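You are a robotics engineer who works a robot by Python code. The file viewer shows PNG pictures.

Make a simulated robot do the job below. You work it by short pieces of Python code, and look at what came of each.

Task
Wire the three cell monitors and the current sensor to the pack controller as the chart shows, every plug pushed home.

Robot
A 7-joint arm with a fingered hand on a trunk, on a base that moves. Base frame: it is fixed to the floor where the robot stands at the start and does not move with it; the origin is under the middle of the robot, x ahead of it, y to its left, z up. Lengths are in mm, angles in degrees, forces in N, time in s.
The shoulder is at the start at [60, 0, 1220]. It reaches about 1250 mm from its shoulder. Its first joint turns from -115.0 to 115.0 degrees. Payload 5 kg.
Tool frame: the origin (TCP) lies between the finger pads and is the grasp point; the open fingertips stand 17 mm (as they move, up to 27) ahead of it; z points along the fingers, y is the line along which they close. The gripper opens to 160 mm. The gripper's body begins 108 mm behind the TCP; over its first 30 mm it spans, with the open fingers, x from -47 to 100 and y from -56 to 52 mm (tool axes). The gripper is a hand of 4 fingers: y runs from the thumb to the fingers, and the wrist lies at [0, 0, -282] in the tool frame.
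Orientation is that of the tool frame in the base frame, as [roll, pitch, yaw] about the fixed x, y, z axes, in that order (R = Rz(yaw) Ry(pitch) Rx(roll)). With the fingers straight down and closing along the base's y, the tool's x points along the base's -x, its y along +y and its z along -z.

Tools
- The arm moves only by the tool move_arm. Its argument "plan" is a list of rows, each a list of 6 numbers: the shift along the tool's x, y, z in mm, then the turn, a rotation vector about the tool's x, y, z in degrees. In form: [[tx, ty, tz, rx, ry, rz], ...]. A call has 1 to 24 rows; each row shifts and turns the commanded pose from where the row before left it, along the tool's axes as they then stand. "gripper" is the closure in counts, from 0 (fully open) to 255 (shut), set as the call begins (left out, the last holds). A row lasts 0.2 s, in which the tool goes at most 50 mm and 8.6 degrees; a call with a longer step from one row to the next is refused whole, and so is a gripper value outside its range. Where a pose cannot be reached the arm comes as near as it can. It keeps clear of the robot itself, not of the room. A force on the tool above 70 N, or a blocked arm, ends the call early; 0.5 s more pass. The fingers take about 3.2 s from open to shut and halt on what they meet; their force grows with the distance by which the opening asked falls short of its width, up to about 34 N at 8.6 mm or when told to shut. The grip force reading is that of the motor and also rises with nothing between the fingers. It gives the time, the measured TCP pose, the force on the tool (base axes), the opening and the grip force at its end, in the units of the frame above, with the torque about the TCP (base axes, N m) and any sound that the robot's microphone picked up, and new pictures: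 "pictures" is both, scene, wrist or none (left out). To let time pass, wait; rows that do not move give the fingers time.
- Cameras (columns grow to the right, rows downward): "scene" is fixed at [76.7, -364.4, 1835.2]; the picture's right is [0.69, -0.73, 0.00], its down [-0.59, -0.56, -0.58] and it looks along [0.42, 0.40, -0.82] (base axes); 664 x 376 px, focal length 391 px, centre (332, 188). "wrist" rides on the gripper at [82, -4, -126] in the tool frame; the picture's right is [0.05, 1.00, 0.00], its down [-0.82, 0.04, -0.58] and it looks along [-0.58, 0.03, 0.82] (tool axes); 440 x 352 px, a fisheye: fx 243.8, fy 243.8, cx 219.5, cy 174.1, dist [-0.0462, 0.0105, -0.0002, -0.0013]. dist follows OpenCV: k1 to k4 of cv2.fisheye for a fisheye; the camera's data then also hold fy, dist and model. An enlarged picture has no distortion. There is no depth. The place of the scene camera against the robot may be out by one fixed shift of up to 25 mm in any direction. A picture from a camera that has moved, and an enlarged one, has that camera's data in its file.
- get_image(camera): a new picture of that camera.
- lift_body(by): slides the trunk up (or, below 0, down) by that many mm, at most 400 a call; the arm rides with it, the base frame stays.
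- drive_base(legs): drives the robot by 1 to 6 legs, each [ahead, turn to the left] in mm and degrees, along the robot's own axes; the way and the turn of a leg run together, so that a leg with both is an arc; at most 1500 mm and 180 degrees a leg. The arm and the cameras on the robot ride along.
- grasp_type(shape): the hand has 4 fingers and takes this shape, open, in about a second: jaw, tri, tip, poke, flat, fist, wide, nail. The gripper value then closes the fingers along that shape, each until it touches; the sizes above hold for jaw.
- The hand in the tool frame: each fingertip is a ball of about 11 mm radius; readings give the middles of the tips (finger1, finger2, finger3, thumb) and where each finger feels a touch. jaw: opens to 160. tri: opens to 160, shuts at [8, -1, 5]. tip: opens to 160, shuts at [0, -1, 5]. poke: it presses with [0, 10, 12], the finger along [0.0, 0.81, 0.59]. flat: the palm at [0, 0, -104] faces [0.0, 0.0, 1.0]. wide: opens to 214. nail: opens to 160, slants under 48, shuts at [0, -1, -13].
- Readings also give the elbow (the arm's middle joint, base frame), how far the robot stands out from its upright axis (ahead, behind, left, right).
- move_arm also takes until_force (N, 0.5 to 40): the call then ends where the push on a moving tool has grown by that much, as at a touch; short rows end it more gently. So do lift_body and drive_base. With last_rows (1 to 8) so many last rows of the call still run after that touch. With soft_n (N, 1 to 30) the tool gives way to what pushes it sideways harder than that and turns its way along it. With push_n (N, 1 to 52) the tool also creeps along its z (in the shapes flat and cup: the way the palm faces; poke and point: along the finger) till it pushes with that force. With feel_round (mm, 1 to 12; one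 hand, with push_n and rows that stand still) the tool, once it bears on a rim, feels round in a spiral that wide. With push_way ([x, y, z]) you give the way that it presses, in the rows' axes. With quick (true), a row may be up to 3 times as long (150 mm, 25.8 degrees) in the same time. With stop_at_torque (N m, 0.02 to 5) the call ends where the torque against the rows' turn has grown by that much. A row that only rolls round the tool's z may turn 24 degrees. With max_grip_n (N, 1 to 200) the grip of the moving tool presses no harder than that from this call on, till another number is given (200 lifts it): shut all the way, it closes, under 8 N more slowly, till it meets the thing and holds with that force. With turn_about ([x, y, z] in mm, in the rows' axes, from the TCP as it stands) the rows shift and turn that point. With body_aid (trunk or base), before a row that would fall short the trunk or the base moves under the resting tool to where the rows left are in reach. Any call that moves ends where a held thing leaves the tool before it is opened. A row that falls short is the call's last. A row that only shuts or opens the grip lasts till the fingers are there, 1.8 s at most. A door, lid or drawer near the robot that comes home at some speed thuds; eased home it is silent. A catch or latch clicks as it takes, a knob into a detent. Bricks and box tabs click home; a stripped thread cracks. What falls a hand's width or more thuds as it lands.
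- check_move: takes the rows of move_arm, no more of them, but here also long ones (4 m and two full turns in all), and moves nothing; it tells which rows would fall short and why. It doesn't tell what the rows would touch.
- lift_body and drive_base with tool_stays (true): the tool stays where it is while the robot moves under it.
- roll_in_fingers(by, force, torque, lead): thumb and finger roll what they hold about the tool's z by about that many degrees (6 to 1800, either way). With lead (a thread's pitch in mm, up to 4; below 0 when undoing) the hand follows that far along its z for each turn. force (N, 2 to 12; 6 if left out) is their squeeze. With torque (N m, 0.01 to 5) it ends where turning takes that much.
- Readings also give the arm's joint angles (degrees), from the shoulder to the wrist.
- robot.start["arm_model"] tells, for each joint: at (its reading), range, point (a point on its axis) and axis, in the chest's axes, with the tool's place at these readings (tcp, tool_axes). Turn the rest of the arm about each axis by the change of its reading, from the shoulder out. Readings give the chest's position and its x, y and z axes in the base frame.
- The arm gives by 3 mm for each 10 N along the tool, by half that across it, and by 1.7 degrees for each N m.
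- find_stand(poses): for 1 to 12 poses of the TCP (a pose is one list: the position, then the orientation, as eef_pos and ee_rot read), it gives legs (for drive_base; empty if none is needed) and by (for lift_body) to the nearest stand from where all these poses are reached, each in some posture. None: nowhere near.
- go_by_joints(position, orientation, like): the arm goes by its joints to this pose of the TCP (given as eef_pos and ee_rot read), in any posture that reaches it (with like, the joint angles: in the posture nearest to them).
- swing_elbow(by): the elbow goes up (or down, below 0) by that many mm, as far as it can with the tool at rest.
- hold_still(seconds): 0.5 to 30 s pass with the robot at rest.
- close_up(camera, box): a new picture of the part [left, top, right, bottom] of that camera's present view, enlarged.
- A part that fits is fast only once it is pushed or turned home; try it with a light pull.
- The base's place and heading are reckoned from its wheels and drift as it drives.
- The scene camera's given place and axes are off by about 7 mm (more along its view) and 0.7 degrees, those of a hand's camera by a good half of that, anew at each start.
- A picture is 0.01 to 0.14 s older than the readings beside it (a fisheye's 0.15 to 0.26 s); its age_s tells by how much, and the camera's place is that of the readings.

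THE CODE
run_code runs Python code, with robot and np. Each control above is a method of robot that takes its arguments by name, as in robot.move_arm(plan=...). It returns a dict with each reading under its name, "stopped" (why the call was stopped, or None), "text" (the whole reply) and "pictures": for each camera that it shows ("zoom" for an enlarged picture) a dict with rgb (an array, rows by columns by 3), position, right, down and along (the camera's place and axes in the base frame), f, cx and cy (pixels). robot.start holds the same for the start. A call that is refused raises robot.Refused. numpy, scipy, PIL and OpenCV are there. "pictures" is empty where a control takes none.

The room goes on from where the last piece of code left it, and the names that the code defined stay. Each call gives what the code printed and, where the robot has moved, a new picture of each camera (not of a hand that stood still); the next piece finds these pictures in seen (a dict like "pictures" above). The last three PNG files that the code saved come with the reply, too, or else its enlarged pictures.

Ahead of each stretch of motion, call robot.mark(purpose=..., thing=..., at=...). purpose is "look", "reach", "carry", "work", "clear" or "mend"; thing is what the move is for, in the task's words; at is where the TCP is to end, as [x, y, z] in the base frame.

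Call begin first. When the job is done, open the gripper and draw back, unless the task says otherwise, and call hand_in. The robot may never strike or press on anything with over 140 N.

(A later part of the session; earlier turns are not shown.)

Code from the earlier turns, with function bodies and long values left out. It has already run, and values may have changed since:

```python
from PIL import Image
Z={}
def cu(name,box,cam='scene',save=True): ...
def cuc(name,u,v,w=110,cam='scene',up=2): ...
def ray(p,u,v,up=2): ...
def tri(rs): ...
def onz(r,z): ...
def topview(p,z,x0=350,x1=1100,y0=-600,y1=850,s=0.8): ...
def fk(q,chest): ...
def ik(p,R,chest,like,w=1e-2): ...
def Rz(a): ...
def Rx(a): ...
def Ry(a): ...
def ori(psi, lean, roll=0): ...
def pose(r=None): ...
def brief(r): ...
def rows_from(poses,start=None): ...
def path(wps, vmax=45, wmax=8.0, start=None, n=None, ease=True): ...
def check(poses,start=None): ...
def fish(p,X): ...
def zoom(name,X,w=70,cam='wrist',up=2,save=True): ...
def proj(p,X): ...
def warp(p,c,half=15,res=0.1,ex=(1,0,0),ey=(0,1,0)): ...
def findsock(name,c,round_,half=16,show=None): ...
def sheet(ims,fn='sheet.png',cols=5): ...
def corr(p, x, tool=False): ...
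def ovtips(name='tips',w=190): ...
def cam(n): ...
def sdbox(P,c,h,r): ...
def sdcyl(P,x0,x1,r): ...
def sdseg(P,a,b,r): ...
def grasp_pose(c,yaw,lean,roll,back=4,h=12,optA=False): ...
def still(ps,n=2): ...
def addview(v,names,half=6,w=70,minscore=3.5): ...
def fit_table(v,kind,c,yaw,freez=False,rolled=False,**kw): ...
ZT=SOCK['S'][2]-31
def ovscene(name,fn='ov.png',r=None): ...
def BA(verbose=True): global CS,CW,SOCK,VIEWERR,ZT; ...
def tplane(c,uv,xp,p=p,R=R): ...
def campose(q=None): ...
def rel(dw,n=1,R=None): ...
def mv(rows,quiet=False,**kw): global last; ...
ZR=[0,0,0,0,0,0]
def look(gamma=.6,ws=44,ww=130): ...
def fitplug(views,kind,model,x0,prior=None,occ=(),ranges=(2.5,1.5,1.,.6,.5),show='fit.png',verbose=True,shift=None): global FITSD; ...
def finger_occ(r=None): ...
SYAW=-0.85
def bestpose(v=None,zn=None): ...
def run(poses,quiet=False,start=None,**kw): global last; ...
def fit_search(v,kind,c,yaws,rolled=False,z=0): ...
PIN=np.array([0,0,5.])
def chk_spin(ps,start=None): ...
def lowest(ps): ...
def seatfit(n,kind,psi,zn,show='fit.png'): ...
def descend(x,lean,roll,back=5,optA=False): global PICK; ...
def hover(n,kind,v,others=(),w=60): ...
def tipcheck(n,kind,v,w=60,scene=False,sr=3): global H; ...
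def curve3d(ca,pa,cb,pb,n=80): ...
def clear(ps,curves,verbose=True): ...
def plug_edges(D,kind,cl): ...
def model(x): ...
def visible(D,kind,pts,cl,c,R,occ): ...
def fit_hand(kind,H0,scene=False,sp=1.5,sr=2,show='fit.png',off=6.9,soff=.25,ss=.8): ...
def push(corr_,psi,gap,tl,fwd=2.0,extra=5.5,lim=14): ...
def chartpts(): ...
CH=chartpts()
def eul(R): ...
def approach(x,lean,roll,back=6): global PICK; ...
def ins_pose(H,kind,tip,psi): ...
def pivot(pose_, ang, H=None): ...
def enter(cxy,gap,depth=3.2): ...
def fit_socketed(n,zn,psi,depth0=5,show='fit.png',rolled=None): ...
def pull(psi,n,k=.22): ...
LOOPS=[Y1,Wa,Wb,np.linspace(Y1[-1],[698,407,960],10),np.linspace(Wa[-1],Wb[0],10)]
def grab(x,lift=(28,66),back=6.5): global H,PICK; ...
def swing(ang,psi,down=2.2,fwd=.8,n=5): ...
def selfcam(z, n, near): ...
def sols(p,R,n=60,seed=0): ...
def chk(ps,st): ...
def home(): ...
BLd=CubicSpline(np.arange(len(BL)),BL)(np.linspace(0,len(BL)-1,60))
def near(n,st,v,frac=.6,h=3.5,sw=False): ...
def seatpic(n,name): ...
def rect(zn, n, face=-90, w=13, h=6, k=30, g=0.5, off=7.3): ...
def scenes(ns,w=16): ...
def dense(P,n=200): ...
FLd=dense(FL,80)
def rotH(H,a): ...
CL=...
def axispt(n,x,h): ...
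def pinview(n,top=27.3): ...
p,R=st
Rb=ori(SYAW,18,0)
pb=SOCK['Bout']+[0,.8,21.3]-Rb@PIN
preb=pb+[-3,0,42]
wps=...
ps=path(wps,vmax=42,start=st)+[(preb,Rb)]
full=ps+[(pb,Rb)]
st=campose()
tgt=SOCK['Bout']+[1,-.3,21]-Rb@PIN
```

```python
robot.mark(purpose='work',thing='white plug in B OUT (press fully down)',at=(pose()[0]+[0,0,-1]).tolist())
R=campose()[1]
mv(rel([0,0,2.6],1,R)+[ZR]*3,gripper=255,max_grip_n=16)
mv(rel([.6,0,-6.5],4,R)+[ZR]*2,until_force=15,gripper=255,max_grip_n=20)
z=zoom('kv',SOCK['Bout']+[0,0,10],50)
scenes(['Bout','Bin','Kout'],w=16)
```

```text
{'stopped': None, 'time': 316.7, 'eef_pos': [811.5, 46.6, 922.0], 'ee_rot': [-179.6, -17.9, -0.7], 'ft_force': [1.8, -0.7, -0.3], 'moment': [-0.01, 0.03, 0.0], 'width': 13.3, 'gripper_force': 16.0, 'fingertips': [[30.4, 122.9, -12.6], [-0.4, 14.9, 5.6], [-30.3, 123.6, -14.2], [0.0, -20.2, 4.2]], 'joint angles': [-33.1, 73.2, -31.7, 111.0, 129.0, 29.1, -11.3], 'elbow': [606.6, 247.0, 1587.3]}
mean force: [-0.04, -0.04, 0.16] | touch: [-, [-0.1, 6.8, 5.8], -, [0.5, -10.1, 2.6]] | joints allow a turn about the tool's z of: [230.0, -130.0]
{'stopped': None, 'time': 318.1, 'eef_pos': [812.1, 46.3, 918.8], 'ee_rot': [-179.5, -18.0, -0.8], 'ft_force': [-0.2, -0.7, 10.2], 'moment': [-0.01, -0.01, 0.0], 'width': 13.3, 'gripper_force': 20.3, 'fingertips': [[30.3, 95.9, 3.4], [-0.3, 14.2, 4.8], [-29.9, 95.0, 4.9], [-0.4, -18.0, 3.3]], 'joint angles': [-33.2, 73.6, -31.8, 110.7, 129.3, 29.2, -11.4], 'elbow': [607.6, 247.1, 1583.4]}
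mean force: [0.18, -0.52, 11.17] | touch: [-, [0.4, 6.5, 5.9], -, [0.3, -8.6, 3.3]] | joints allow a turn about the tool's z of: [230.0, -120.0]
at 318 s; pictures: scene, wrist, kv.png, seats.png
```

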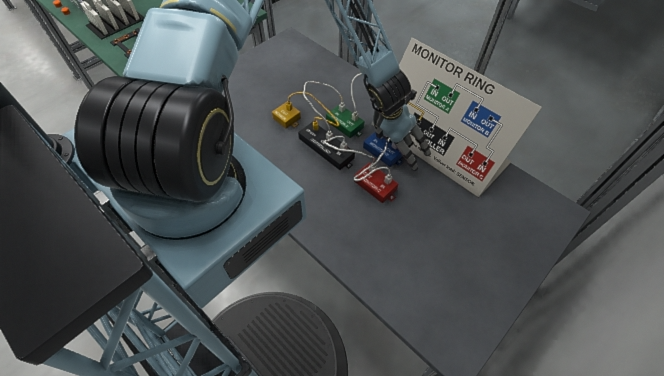

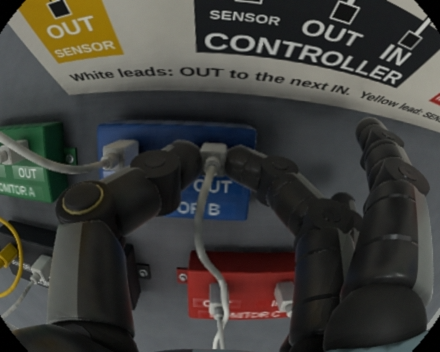

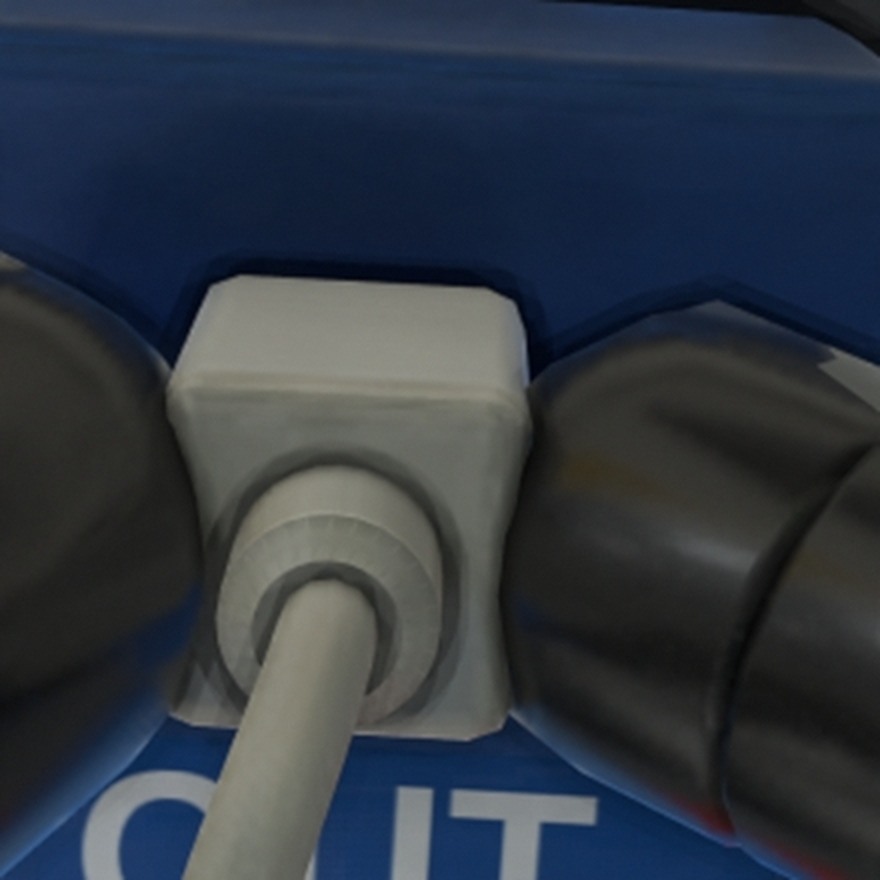

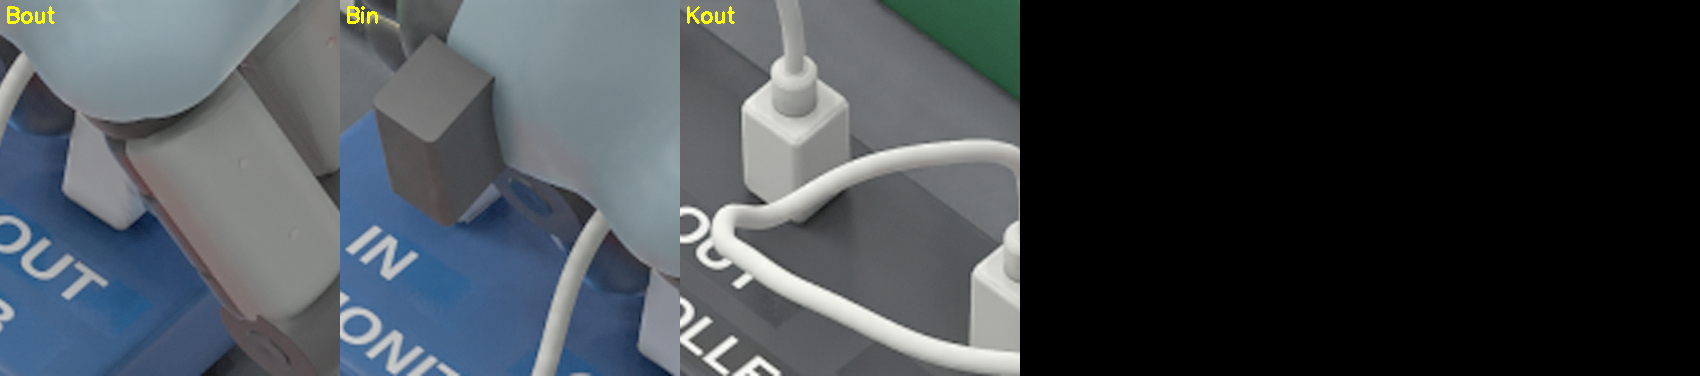

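```python
robot.mark(purpose='clear',thing='white plug in B OUT',at=(pose()[0]+[-5,0,70]).tolist())
R=campose()[1]; mv(rel([0,0,2.5],1,R)+[ZR]*2,gripper=207)
z=robot.close_up(camera='wrist',box=[0,70,180,250])['pictures']['zoom']; z['tool']=pose(); z['cam']='wrist'; Z['lp_w']=z
im=Image.fromarray(np.clip((z['rgb']/255.)**.7*270,0,255).astype('u1')); im.resize((im.width*2,im.height*2),Image.LANCZOS).save('lp_w.png')
im=Image.fromarray(Z['loops']['rgb']); im.resize((im.width*2,im.height*2),Image.LANCZOS).save('loops.png')
```

```text
{'stopped': None, 'time': 319.2, 'eef_pos': [813.6, 47.0, 917.4], 'ee_rot': [-179.6, -17.8, -0.7], 'ft_force': [1.1, -0.2, 0.6], 'moment': [-0.01, -0.02, -0.01], 'width': 30.0, 'gripper_force': 0.1, 'fingertips': [[30.2, 107.7, -2.4], [0.4, 23.4, 4.9], [-30.1, 108.0, -1.6], [0.4, -25.9, 4.0]], 'joint angles': [-33.1, 73.7, -31.7, 110.6, 129.3, 29.1, -11.3], 'elbow': [607.6, 247.1, 1583.4]}
mean force: [-0.06, -0.55, 1.42] | joints allow a turn about the tool's z of: [230.0, -120.0]
at 319 s; pictures: scene, wrist, lp_w.png, loops.png
```

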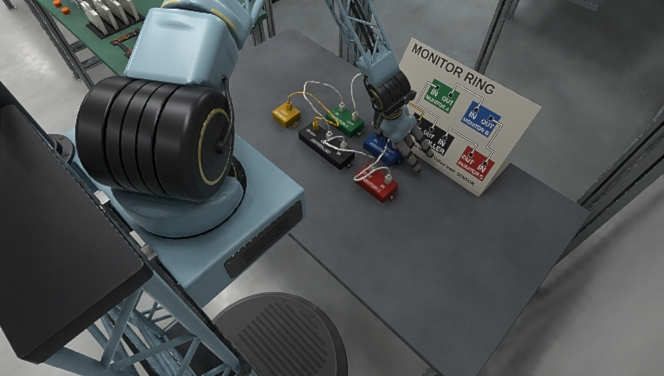

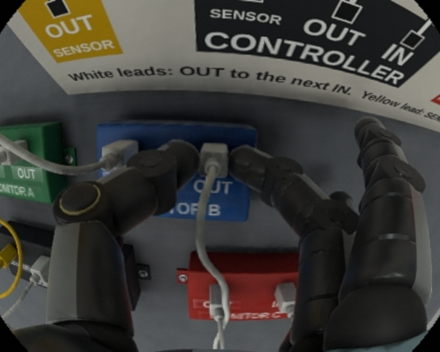

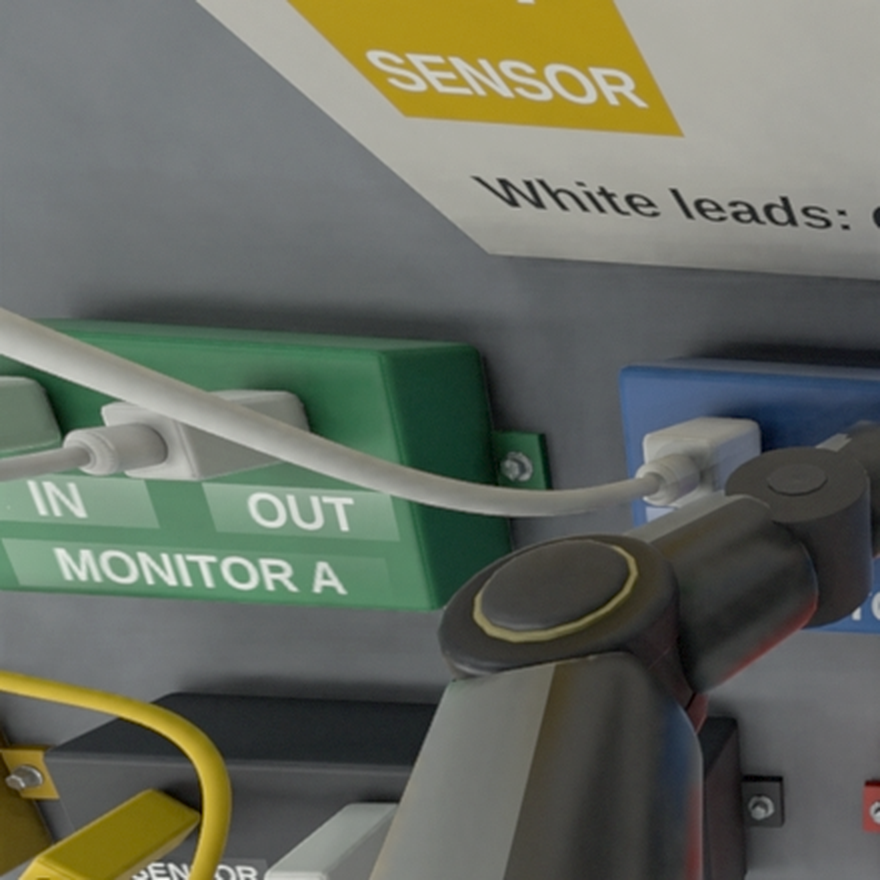

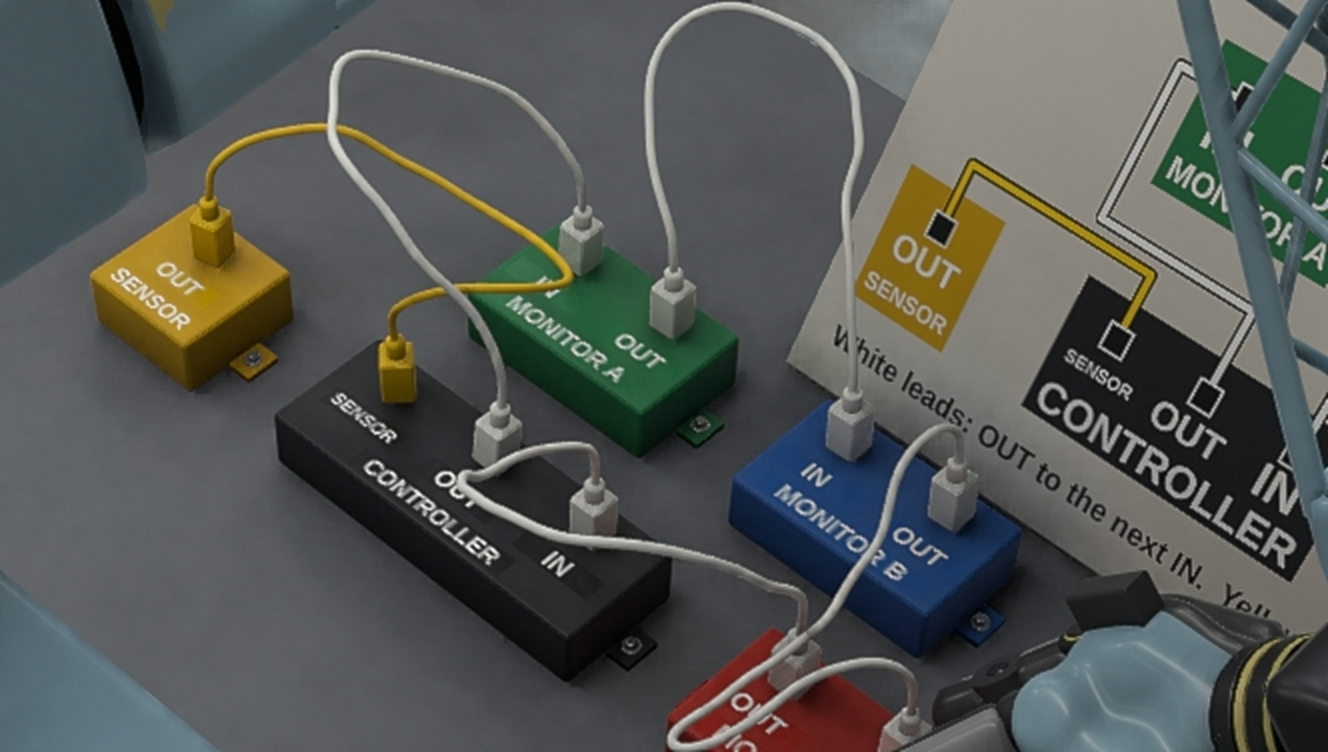

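```python
sc=dense([(853,390),(853,310),(848,220),(858,140),(845,75),(800,30),(730,6)])
A=[ray(cam('loops'),*u) for u in sc]; pts=[SOCK['Bin']+[0,0,36]]
for uv in [(600,495),(530,504),(450,494),(350,468),(250,430),(120,380),(10,335)]:
    b=ray(cam('lp_w'),*uv); d=[abs((a[0]-b[0])@np.cross(a[1],b[1]))/np.linalg.norm(np.cross(a[1],b[1])) for a in A]; i=int(np.argmin(d))
    X=tri([A[i],b])[0]; pts.append(X); print(uv,i,round(min(d),1),X.round(0))
```

```text
(600, 495) 11 0.1 [816. 110. 944.]
(530, 504) 23 0.3 [818. 113. 957.]
(450, 494) 33 0.0 [822. 119. 965.]
(350, 468) 44 0.4 [827. 125. 972.]
(250, 430) 53 0.3 [832. 132. 977.]
(120, 380) 63 0.2 [838. 138. 982.]
(10, 335) 70 0.2 [843. 142. 986.]
at 319 s; pictures: none, as the robot has not moved
```

```python
BLd=dense(np.array(pts+[[858,158,996],[872,185,1003],[868,215,1000],[845,228,985],[822,220,958],[815.8,215.9,930]],float),80)
st=campose(); p,R=st; PSI=-90+SYAW
Rk=ori(PSI,-4,0); pk=SOCK['Bin']+[0,.3,21.3]-Rk@PIN; prek=pk+[0,-4,36]
wps=[(p+[0,0,50],R),(p+[0,6,100],ori(-12,14,0)),(np.array([814,80,1028]),ori(-70,0,0)),(pk+[0,-12,85],Rk),(prek+[0,0,10],Rk)]
ps=path(wps,vmax=42,start=st)+[(prek,Rk)]; full=ps+[(pk,Rk)]; chk_spin(ps,st)
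clear(full,[FLd]); clear(full,[CL]); clear(full,[BLd]); clear(full,[CH]); t=chk(full,st); print(t)
```

```text
rows 16 sum turn [ -9.77 -20.53  89.48] max 40.8 7.9
77/13(906) 103/5(946) 104/3(978) 90/3(981) 77/3(982) 65/3(984) 55/3(984) 49/3(984) 49/3(984) 54/3(984) 62/0(983) 53/0(978) 47/0(966) 37/3(937) 29/3(921) 26/3(911) 17/4(875)
-5/14(906) 11/9(946) 36/14(978) 37/14(981) 37/14(982) 36/14(984) 35/14(984) 33/14(984) 32/14(984) 30/14(984) 29/14(983) 25/14(978) 20/14(966) 21/14(937) 27/14(921) 28/0(911) 21/2(875)
17/10(906) 39/10(946) 55/9(978) 55/9(981) 55/9(982) 54/9(984) 54/9(984) 53/9(984) 52/9(984) 51/9(984) 50/9(983) 45/9(978) 35/9(966) 12/9(937) 3/14(921) 0/14(911) 5/14(875)
29/14(906) 51/14(946) 70/14(978) 73/14(981) 75/14(982) 78/14(984) 80/14(984) 82/14(984) 84/14(984) 87/14(984) 85/11(983) 80/11(978) 73/11(966) 58/11(937) 50/11(921) 44/11(911) 25/11(875)
every row is in reach
at 319 s; pictures: scene, wrist
```

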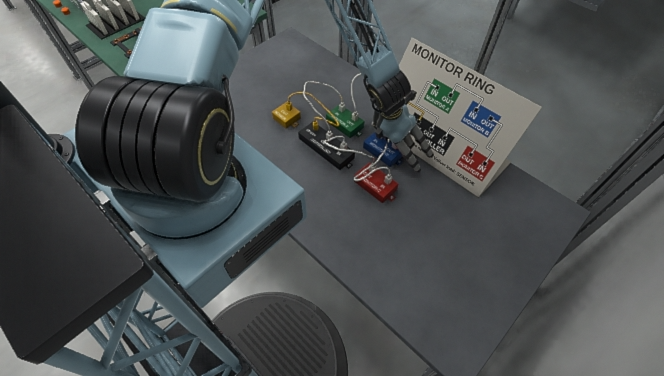

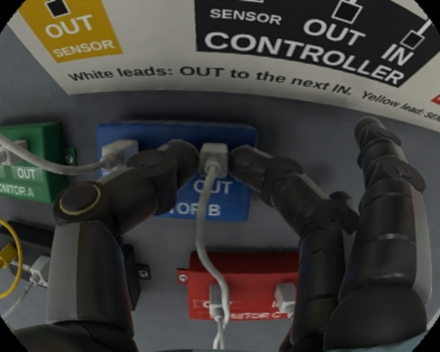

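```python
assert 'every row' in t
robot.mark(purpose='mend',thing='white plug in B IN, standing about 1 mm proud',at=pk.tolist())
run(still(ps,2),start=st,gripper=207)
pinview('Bin',27)
```

```text
{'stopped': None, 'time': 323.2, 'eef_pos': [815.2, 103.8, 956.2], 'ee_rot': [-179.8, 3.9, -91.1], 'ft_force': [-0.2, -0.2, 0.5], 'moment': [-0.01, -0.04, -0.03], 'width': 32.7, 'gripper_force': 0.0, 'fingertips': [[29.3, 124.7, -15.3], [0.4, 25.1, 6.0], [-30.2, 125.0, -15.3], [-0.2, -28.1, 4.4]], 'joint angles': [-36.0, 72.0, -36.8, 100.5, 78.4, 39.2, 130.2], 'elbow': [590.5, 264.8, 1602.8]}
mean force: [-0.04, 0.07, -0.05] | joints allow a turn about the tool's z of: [40.0, -360.0]
err [ 0.3  0.6 -0.4] [-0.08 -0.05 -0.15]
[ 0.33 -3.12 56.87] [ 0.47 -1.18 57.02]
at 323 s; pictures: scene, wrist, kv.png
```

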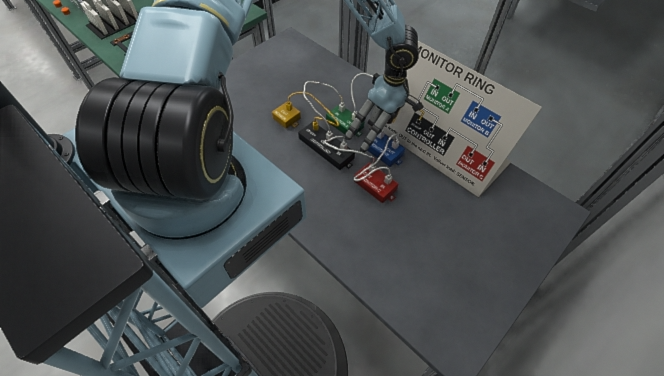

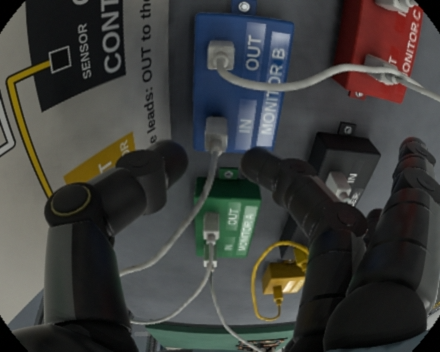

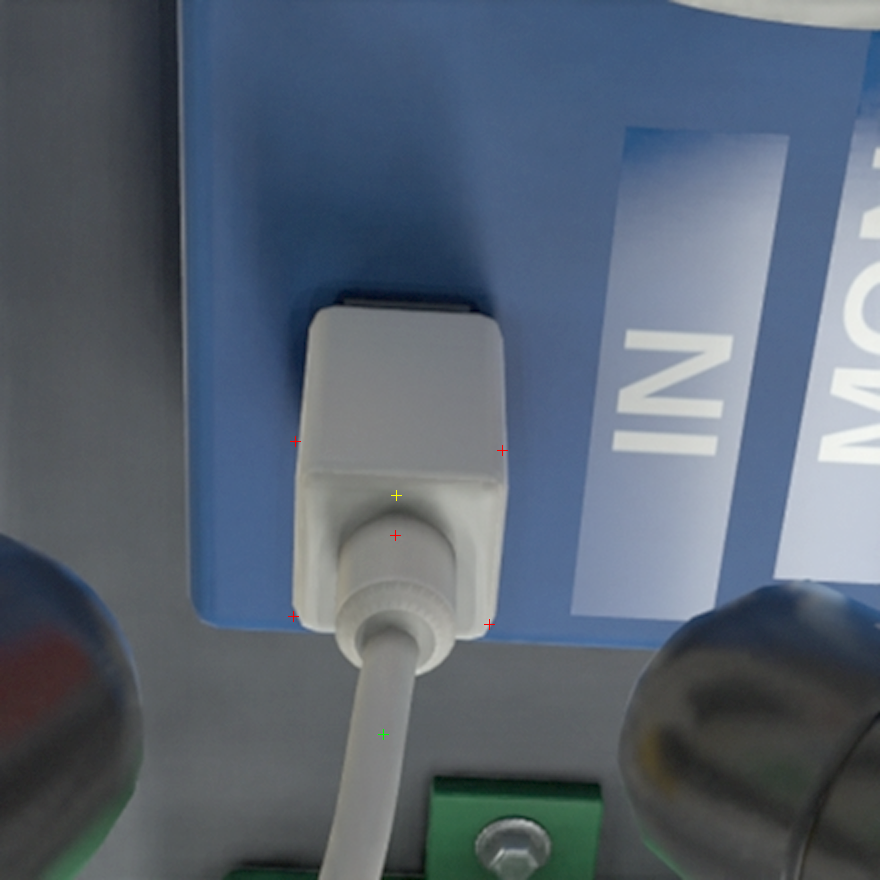

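```python
st=campose(); tgt=SOCK['Bin']+[-1.0,.8,21.5]-Rk@PIN
run(still(path([(tgt,Rk)],vmax=5,ease=False,start=st),3),start=st,until_force=4)
pinview('Bin',27)
```

```text
{'stopped': None, 'time': 325.5, 'eef_pos': [813.7, 107.5, 921.0], 'ee_rot': [-179.8, 3.9, -91.0], 'ft_force': [0.0, -0.3, 0.1], 'moment': [0.0, 0.03, 0.0], 'width': 32.7, 'gripper_force': 0.1, 'fingertips': [[29.3, 124.7, -15.3], [0.4, 25.1, 6.0], [-30.2, 125.0, -15.3], [-0.2, -28.1, 4.4]], 'joint angles': [-35.4, 74.9, -35.2, 98.6, 80.5, 37.8, 129.3], 'elbow': [600.6, 263.9, 1573.0]}
mean force: [0.1, -0.16, 0.15] | joints allow a turn about the tool's z of: [40.0, -360.0]
err [-1.   1.3  1.1] [-0.11 -0.13 -0.18]
[-1.94  2.11 22.61] [-1.03  2.52 21.82]
at 326 s; pictures: scene, wrist, kv.png
```

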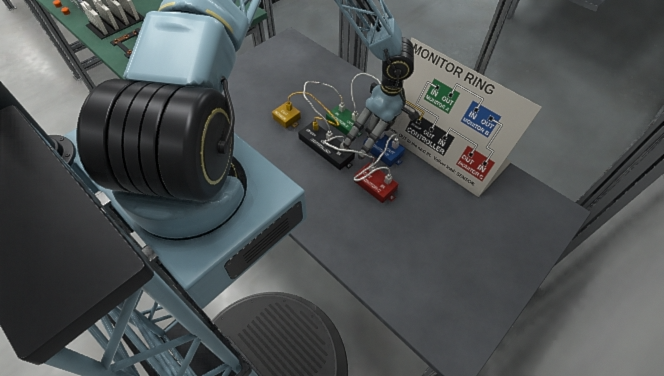

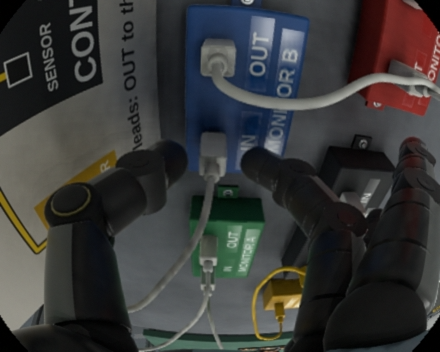

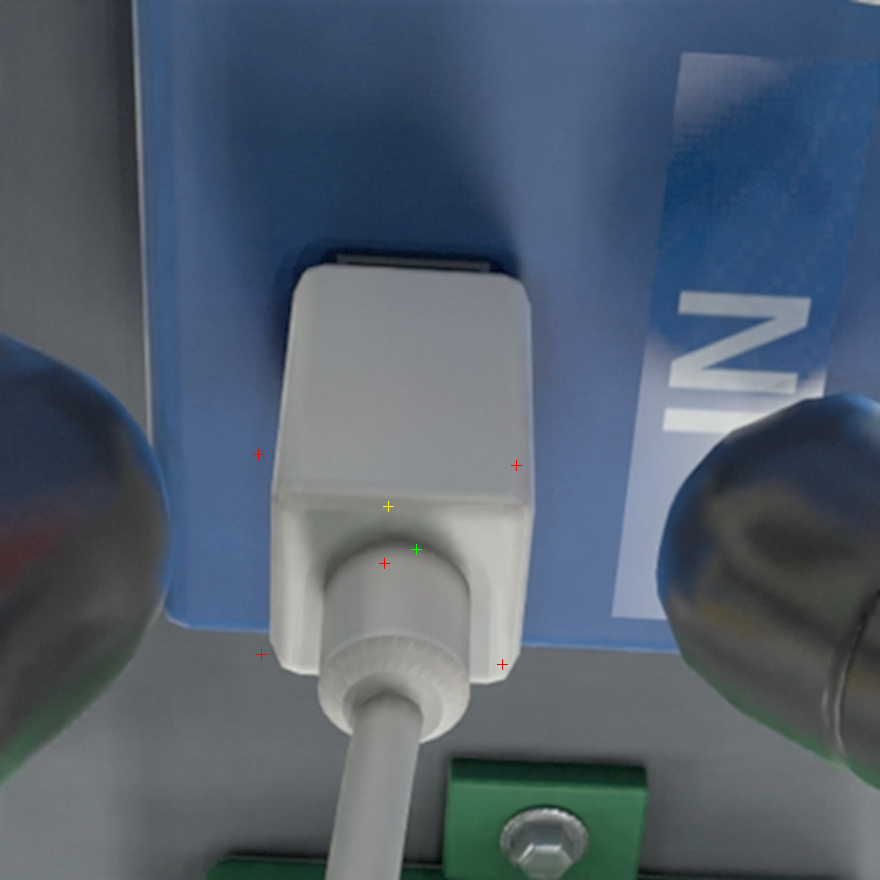

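```python
robot.mark(purpose='work',thing='white plug in B IN (press fully down)',at=(pose()[0]+[0,-1,-3]).tolist())
R=campose()[1]
mv(rel([0,-.4,-.6],1,R)+[ZR]*3,gripper=255,max_grip_n=16)
mv(rel([0,-1.1,-6],4,R)+[ZR]*2,until_force=15,gripper=255,max_grip_n=20)
z=zoom('kv',SOCK['Bin']+[0,-4,6],40)
```

```text
{'stopped': None, 'time': 327.7, 'eef_pos': [813.8, 107.7, 920.5], 'ee_rot': [-179.9, 3.9, -91.0], 'ft_force': [0.5, -0.1, -0.3], 'moment': [-0.02, 0.01, -0.01], 'width': 13.6, 'gripper_force': 15.8, 'fingertips': [[29.9, 105.4, -0.5], [-0.6, 15.1, 5.5], [-30.4, 104.3, -0.3], [0.3, -18.4, 2.9]], 'joint angles': [-35.3, 74.9, -35.2, 98.5, 80.4, 37.9, 129.3], 'elbow': [599.2, 266.8, 1572.4]}
mean force: [0.75, -0.07, 0.08] | touch: [-, [-0.3, 5.8, 5.1], -, [-0.3, -9.3, 3.1]] | joints allow a turn about the tool's z of: [40.0, -360.0]
{'stopped': None, 'time': 329.0, 'eef_pos': [814.1, 105.8, 919.1], 'ee_rot': [-179.8, 4.0, -91.1], 'ft_force': [0.2, 0.1, 11.6], 'moment': [0.04, 0.05, -0.02], 'width': 14.5, 'gripper_force': 19.6, 'fingertips': [[29.7, 97.0, 3.9], [-0.6, 15.1, 5.5], [-30.3, 94.7, 5.1], [0.1, -17.7, 3.4]], 'joint angles': [-35.0, 75.1, -35.0, 98.3, 80.5, 37.8, 129.0], 'elbow': [599.6, 260.5, 1570.4]}
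mean force: [-0.29, 1.17, 11.66] | touch: [-, [-0.1, 8.1, 5.2], -, [-0.4, -8.2, 3.3]] | joints allow a turn about the tool's z of: [40.0, -360.0]
at 329 s; pictures: scene, wrist, kv.png
```

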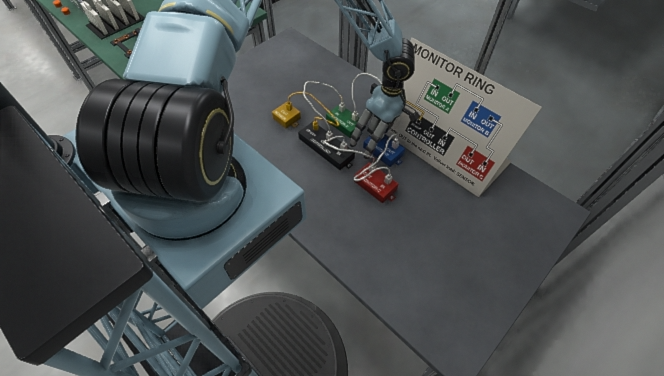

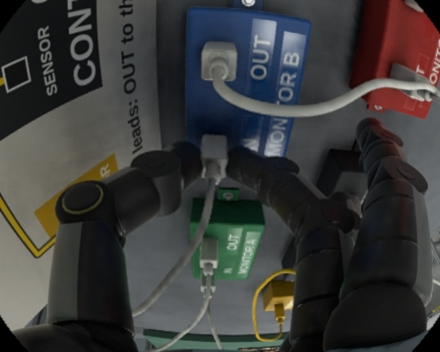

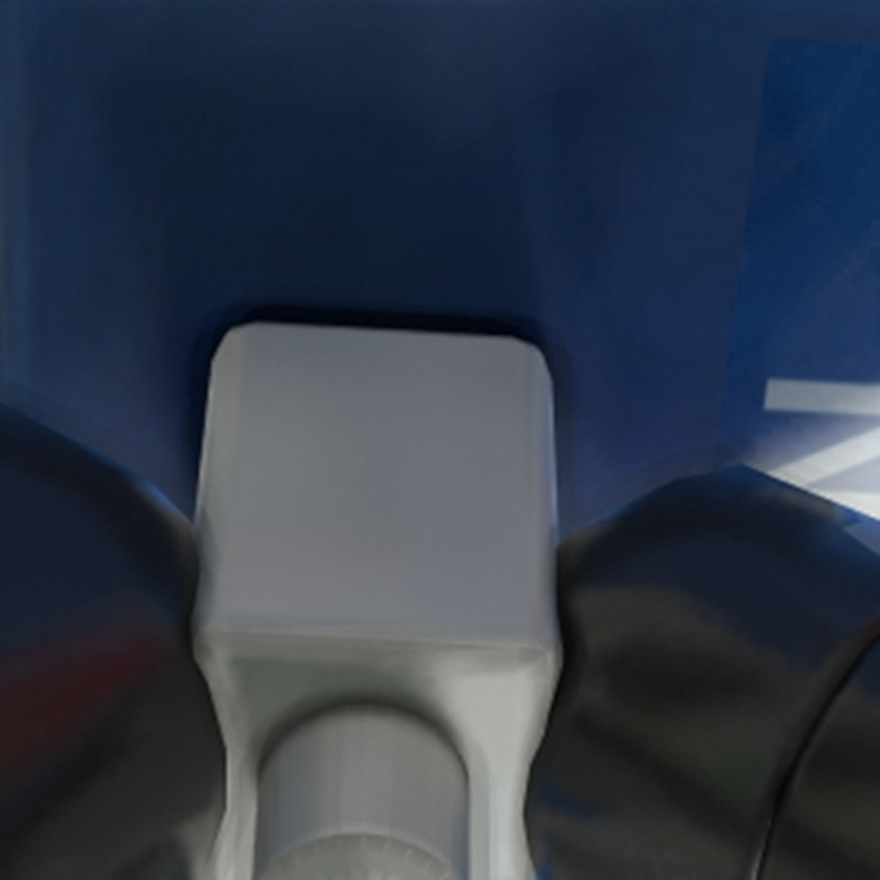

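```python
end=np.array([660,-260,1160.])
robot.mark(purpose='clear',thing='all leads plugged; hand away',at=end.tolist())
R=campose()[1]; mv(rel([0,0,2.5],1,R)+[ZR]*2,gripper=207)
st=campose(); p,R=st
ps=path([(p+[0,-3,50],R),(p+[0,-12,160],R),(np.array([760,-80,1150]),ori(-90,-8,0)),(end,ori(-90,-10,0))],vmax=42,start=st)
clear(ps,[FLd]); clear(ps,[CL]); clear(ps,[BLd]); clear(ps,[CH]); t=chk(ps,st); print(t); assert 'every row' in t
run(ps[:5],start=st,quiet=True) if False else None
run(still(ps,1),start=st,gripper=207)
names=['S','Cs','Kout','Kin','Cout','Cin','Ain','Aout','Bin','Bout']
scenes(names,w=18)
for n in names[2:]: seatfit(n,'w',SYAW-90,'q_'+n,show=None)
z=zoom('final',[750,160,ZT+80],210,'scene')
```

```text
{'stopped': None, 'time': 330.1, 'eef_pos': [813.0, 105.6, 915.6], 'ee_rot': [-179.8, 3.8, -91.0], 'ft_force': [0.4, -0.2, -0.4], 'moment': [0.04, 0.01, 0.0], 'width': 30.3, 'gripper_force': 0.1, 'fingertips': [[29.8, 107.5, -2.6], [-0.6, 24.0, 6.0], [-29.7, 106.0, -1.7], [0.0, -26.5, 4.3]], 'joint angles': [-35.0, 75.2, -34.8, 98.4, 80.6, 37.6, 128.9], 'elbow': [599.4, 261.6, 1571.5]}
mean force: [0.59, -0.08, 1.32] | joints allow a turn about the tool's z of: [40.0, -360.0]
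20/3(896) 34/3(936) 57/0(977) 77/0(1017) 93/0(1052) 104/0(1071) 112/3(1085) 122/3(1095) 141/3(1102) 163/3(1105) 190/3(1108) 220/3(1110) 252/3(1112) 285/3(1113) 299/3(1113)
27/1(896) 23/14(936) 30/14(977) 60/14(1017) 87/14(1052) 107/14(1071) 129/14(1085) 144/0(1095) 152/3(1102) 160/3(1105) 174/3(1108) 194/3(1110) 218/3(1112) 246/3(1113) 257/3(1113)
-3/14(896) 10/9(936) 34/14(977) 64/14(1017) 102/14(1052) 139/14(1071) 175/14(1085) 211/14(1095) 246/14(1102) 280/9(1105) 313/9(1108) 347/9(1110) 381/9(1112) 416/9(1113) 430/9(1113)
38/11(896) 60/11(936) 81/11(977) 103/11(1017) 123/11(1052) 141/11(1071) 157/11(1085) 172/11(1095) 187/11(1102) 201/11(1105) 217/11(1108) 234/11(1110) 252/11(1112) 271/11(1113) 280/11(1113)
every row is in reach
{'stopped': None, 'time': 333.7, 'eef_pos': [661.8, -258.8, 1161.2], 'ee_rot': [-179.9, 9.9, -89.8], 'ft_force': [-0.1, 0.8, 0.0], 'moment': [0.02, -0.02, -0.05], 'width': 30.0, 'gripper_force': 0.1, 'fingertips': [[30.0, 125.3, -14.5], [-0.3, 25.2, 6.4], [-30.2, 126.0, -15.2], [-0.5, -27.9, 3.8]], 'joint angles': [-7.0, 52.4, -50.5, 118.1, 64.7, 52.8, 93.7], 'elbow': [594.6, 17.6, 1762.3]}
joints allow a turn about the tool's z of: [80.0, -360.0]
err [-0.5  2.   0.8] [-0.15  0.19  0.05]
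 n 66 med err mm 0.13; seated Kout side -0.52 gap -0.96 yaw -89.1
 n 61 med err mm 0.10; seated Kin side -0.23 gap -0.54 yaw -87.9
 n 63 med err mm 0.14; seated Cout side -0.21 gap -0.34 yaw -88.9
 n 67 med err mm 0.18; seated Cin side 0.25 gap -0.49 yaw -90.5
 n 73 med err mm 0.09; seated Ain side 0.27 gap 0.03 yaw -91.4
 n 69 med err mm 0.13; seated Aout side -0.40 gap 0.20 yaw -89.9
 n 65 med err mm 0.10; seated Bin side 0.05 gap -0.50 yaw -91.0
 n 69 med err mm 0.12; seated Bout side -0.23 gap 0.04 yaw -89.7
at 334 s; pictures: scene, wrist, seats.png, final.png
```

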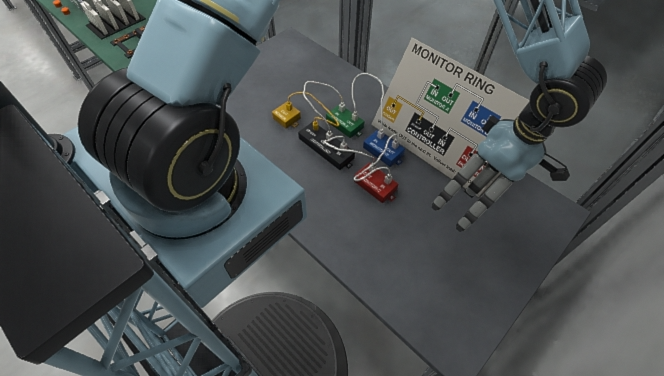

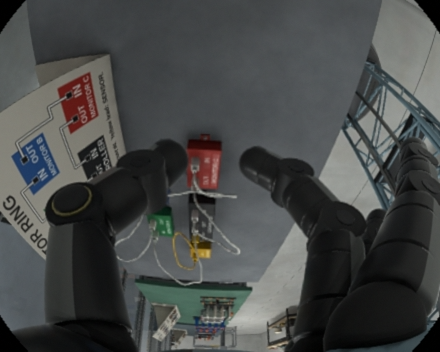

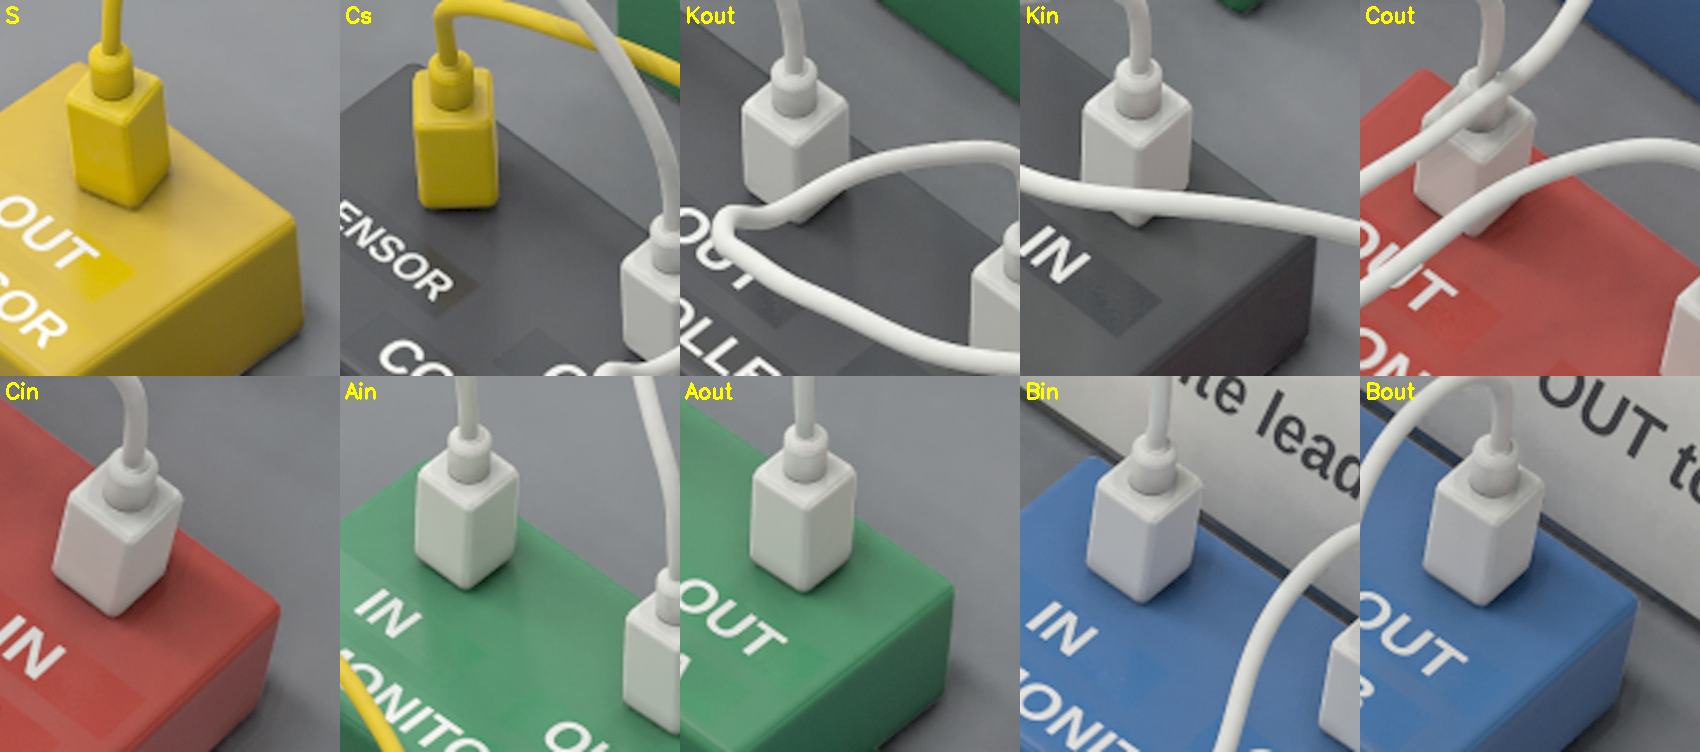

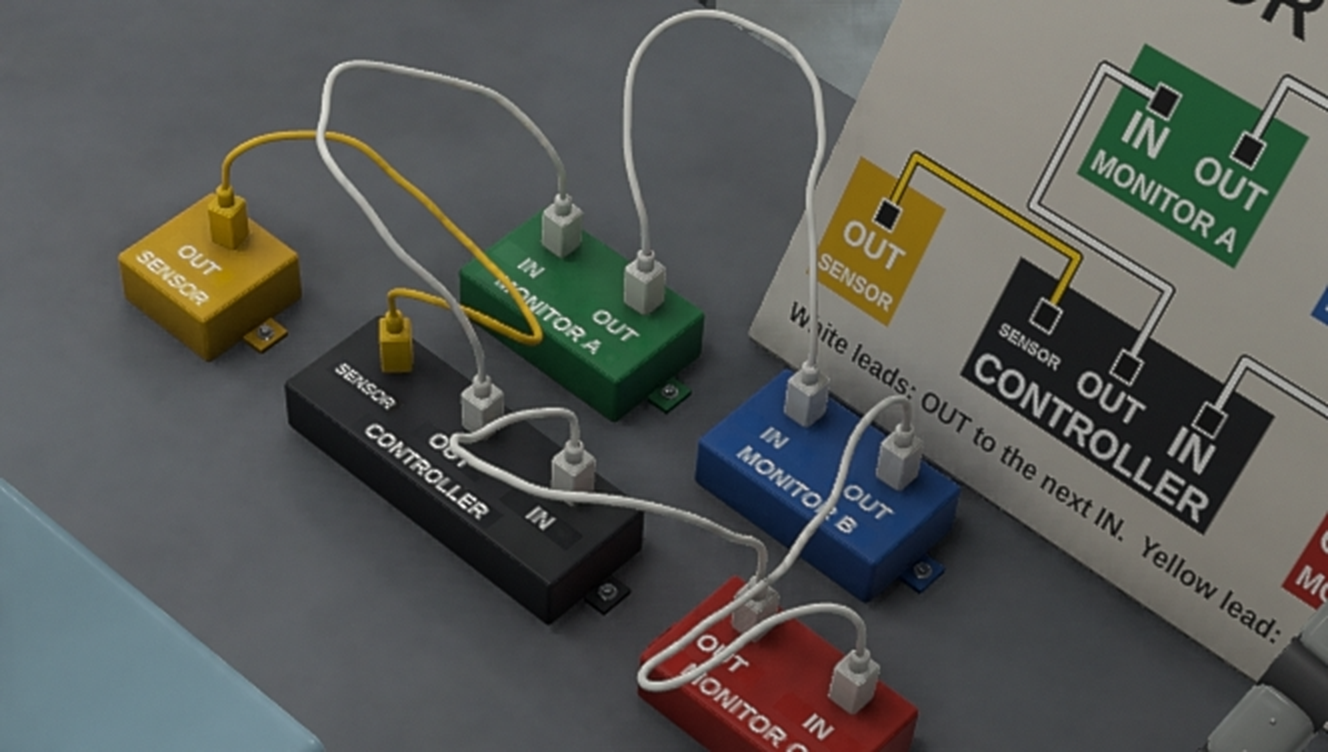

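```python
z=robot.close_up(camera='wrist',box=[0,60,170,230])['pictures']['zoom']
Image.fromarray(z['rgb']).rotate(90).resize((880,880),Image.LANCZOS).save('chart.png')
```

```text
at 334 s; pictures: chart.png
```

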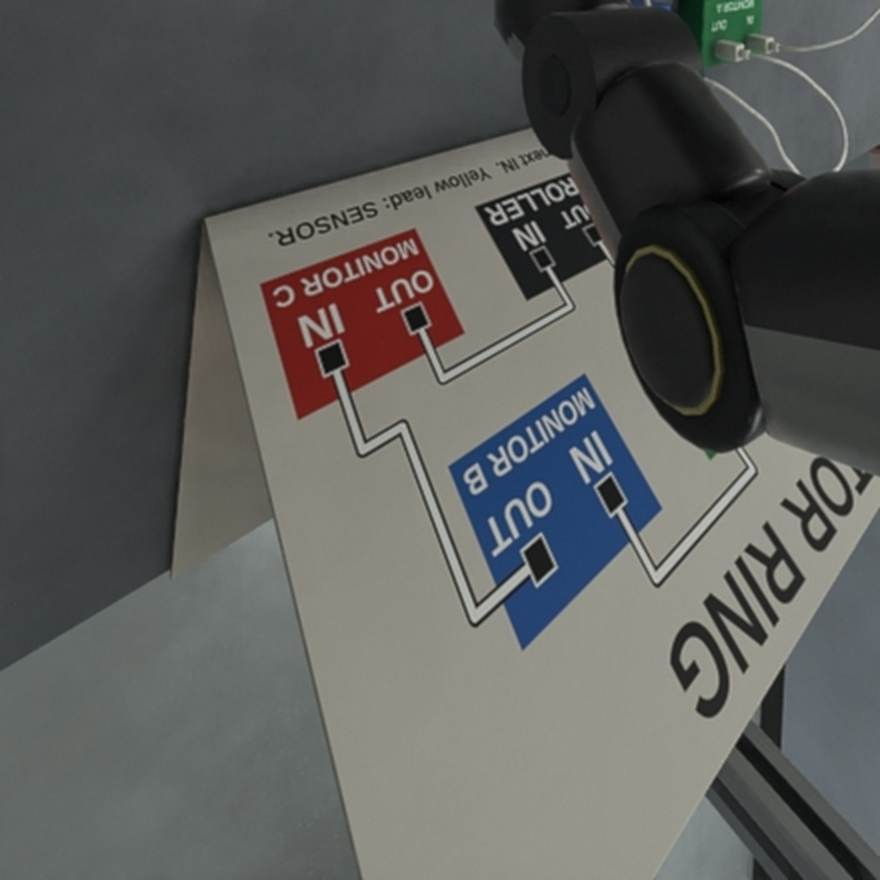

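Request:
hand_in()

```text
Handed in.
```

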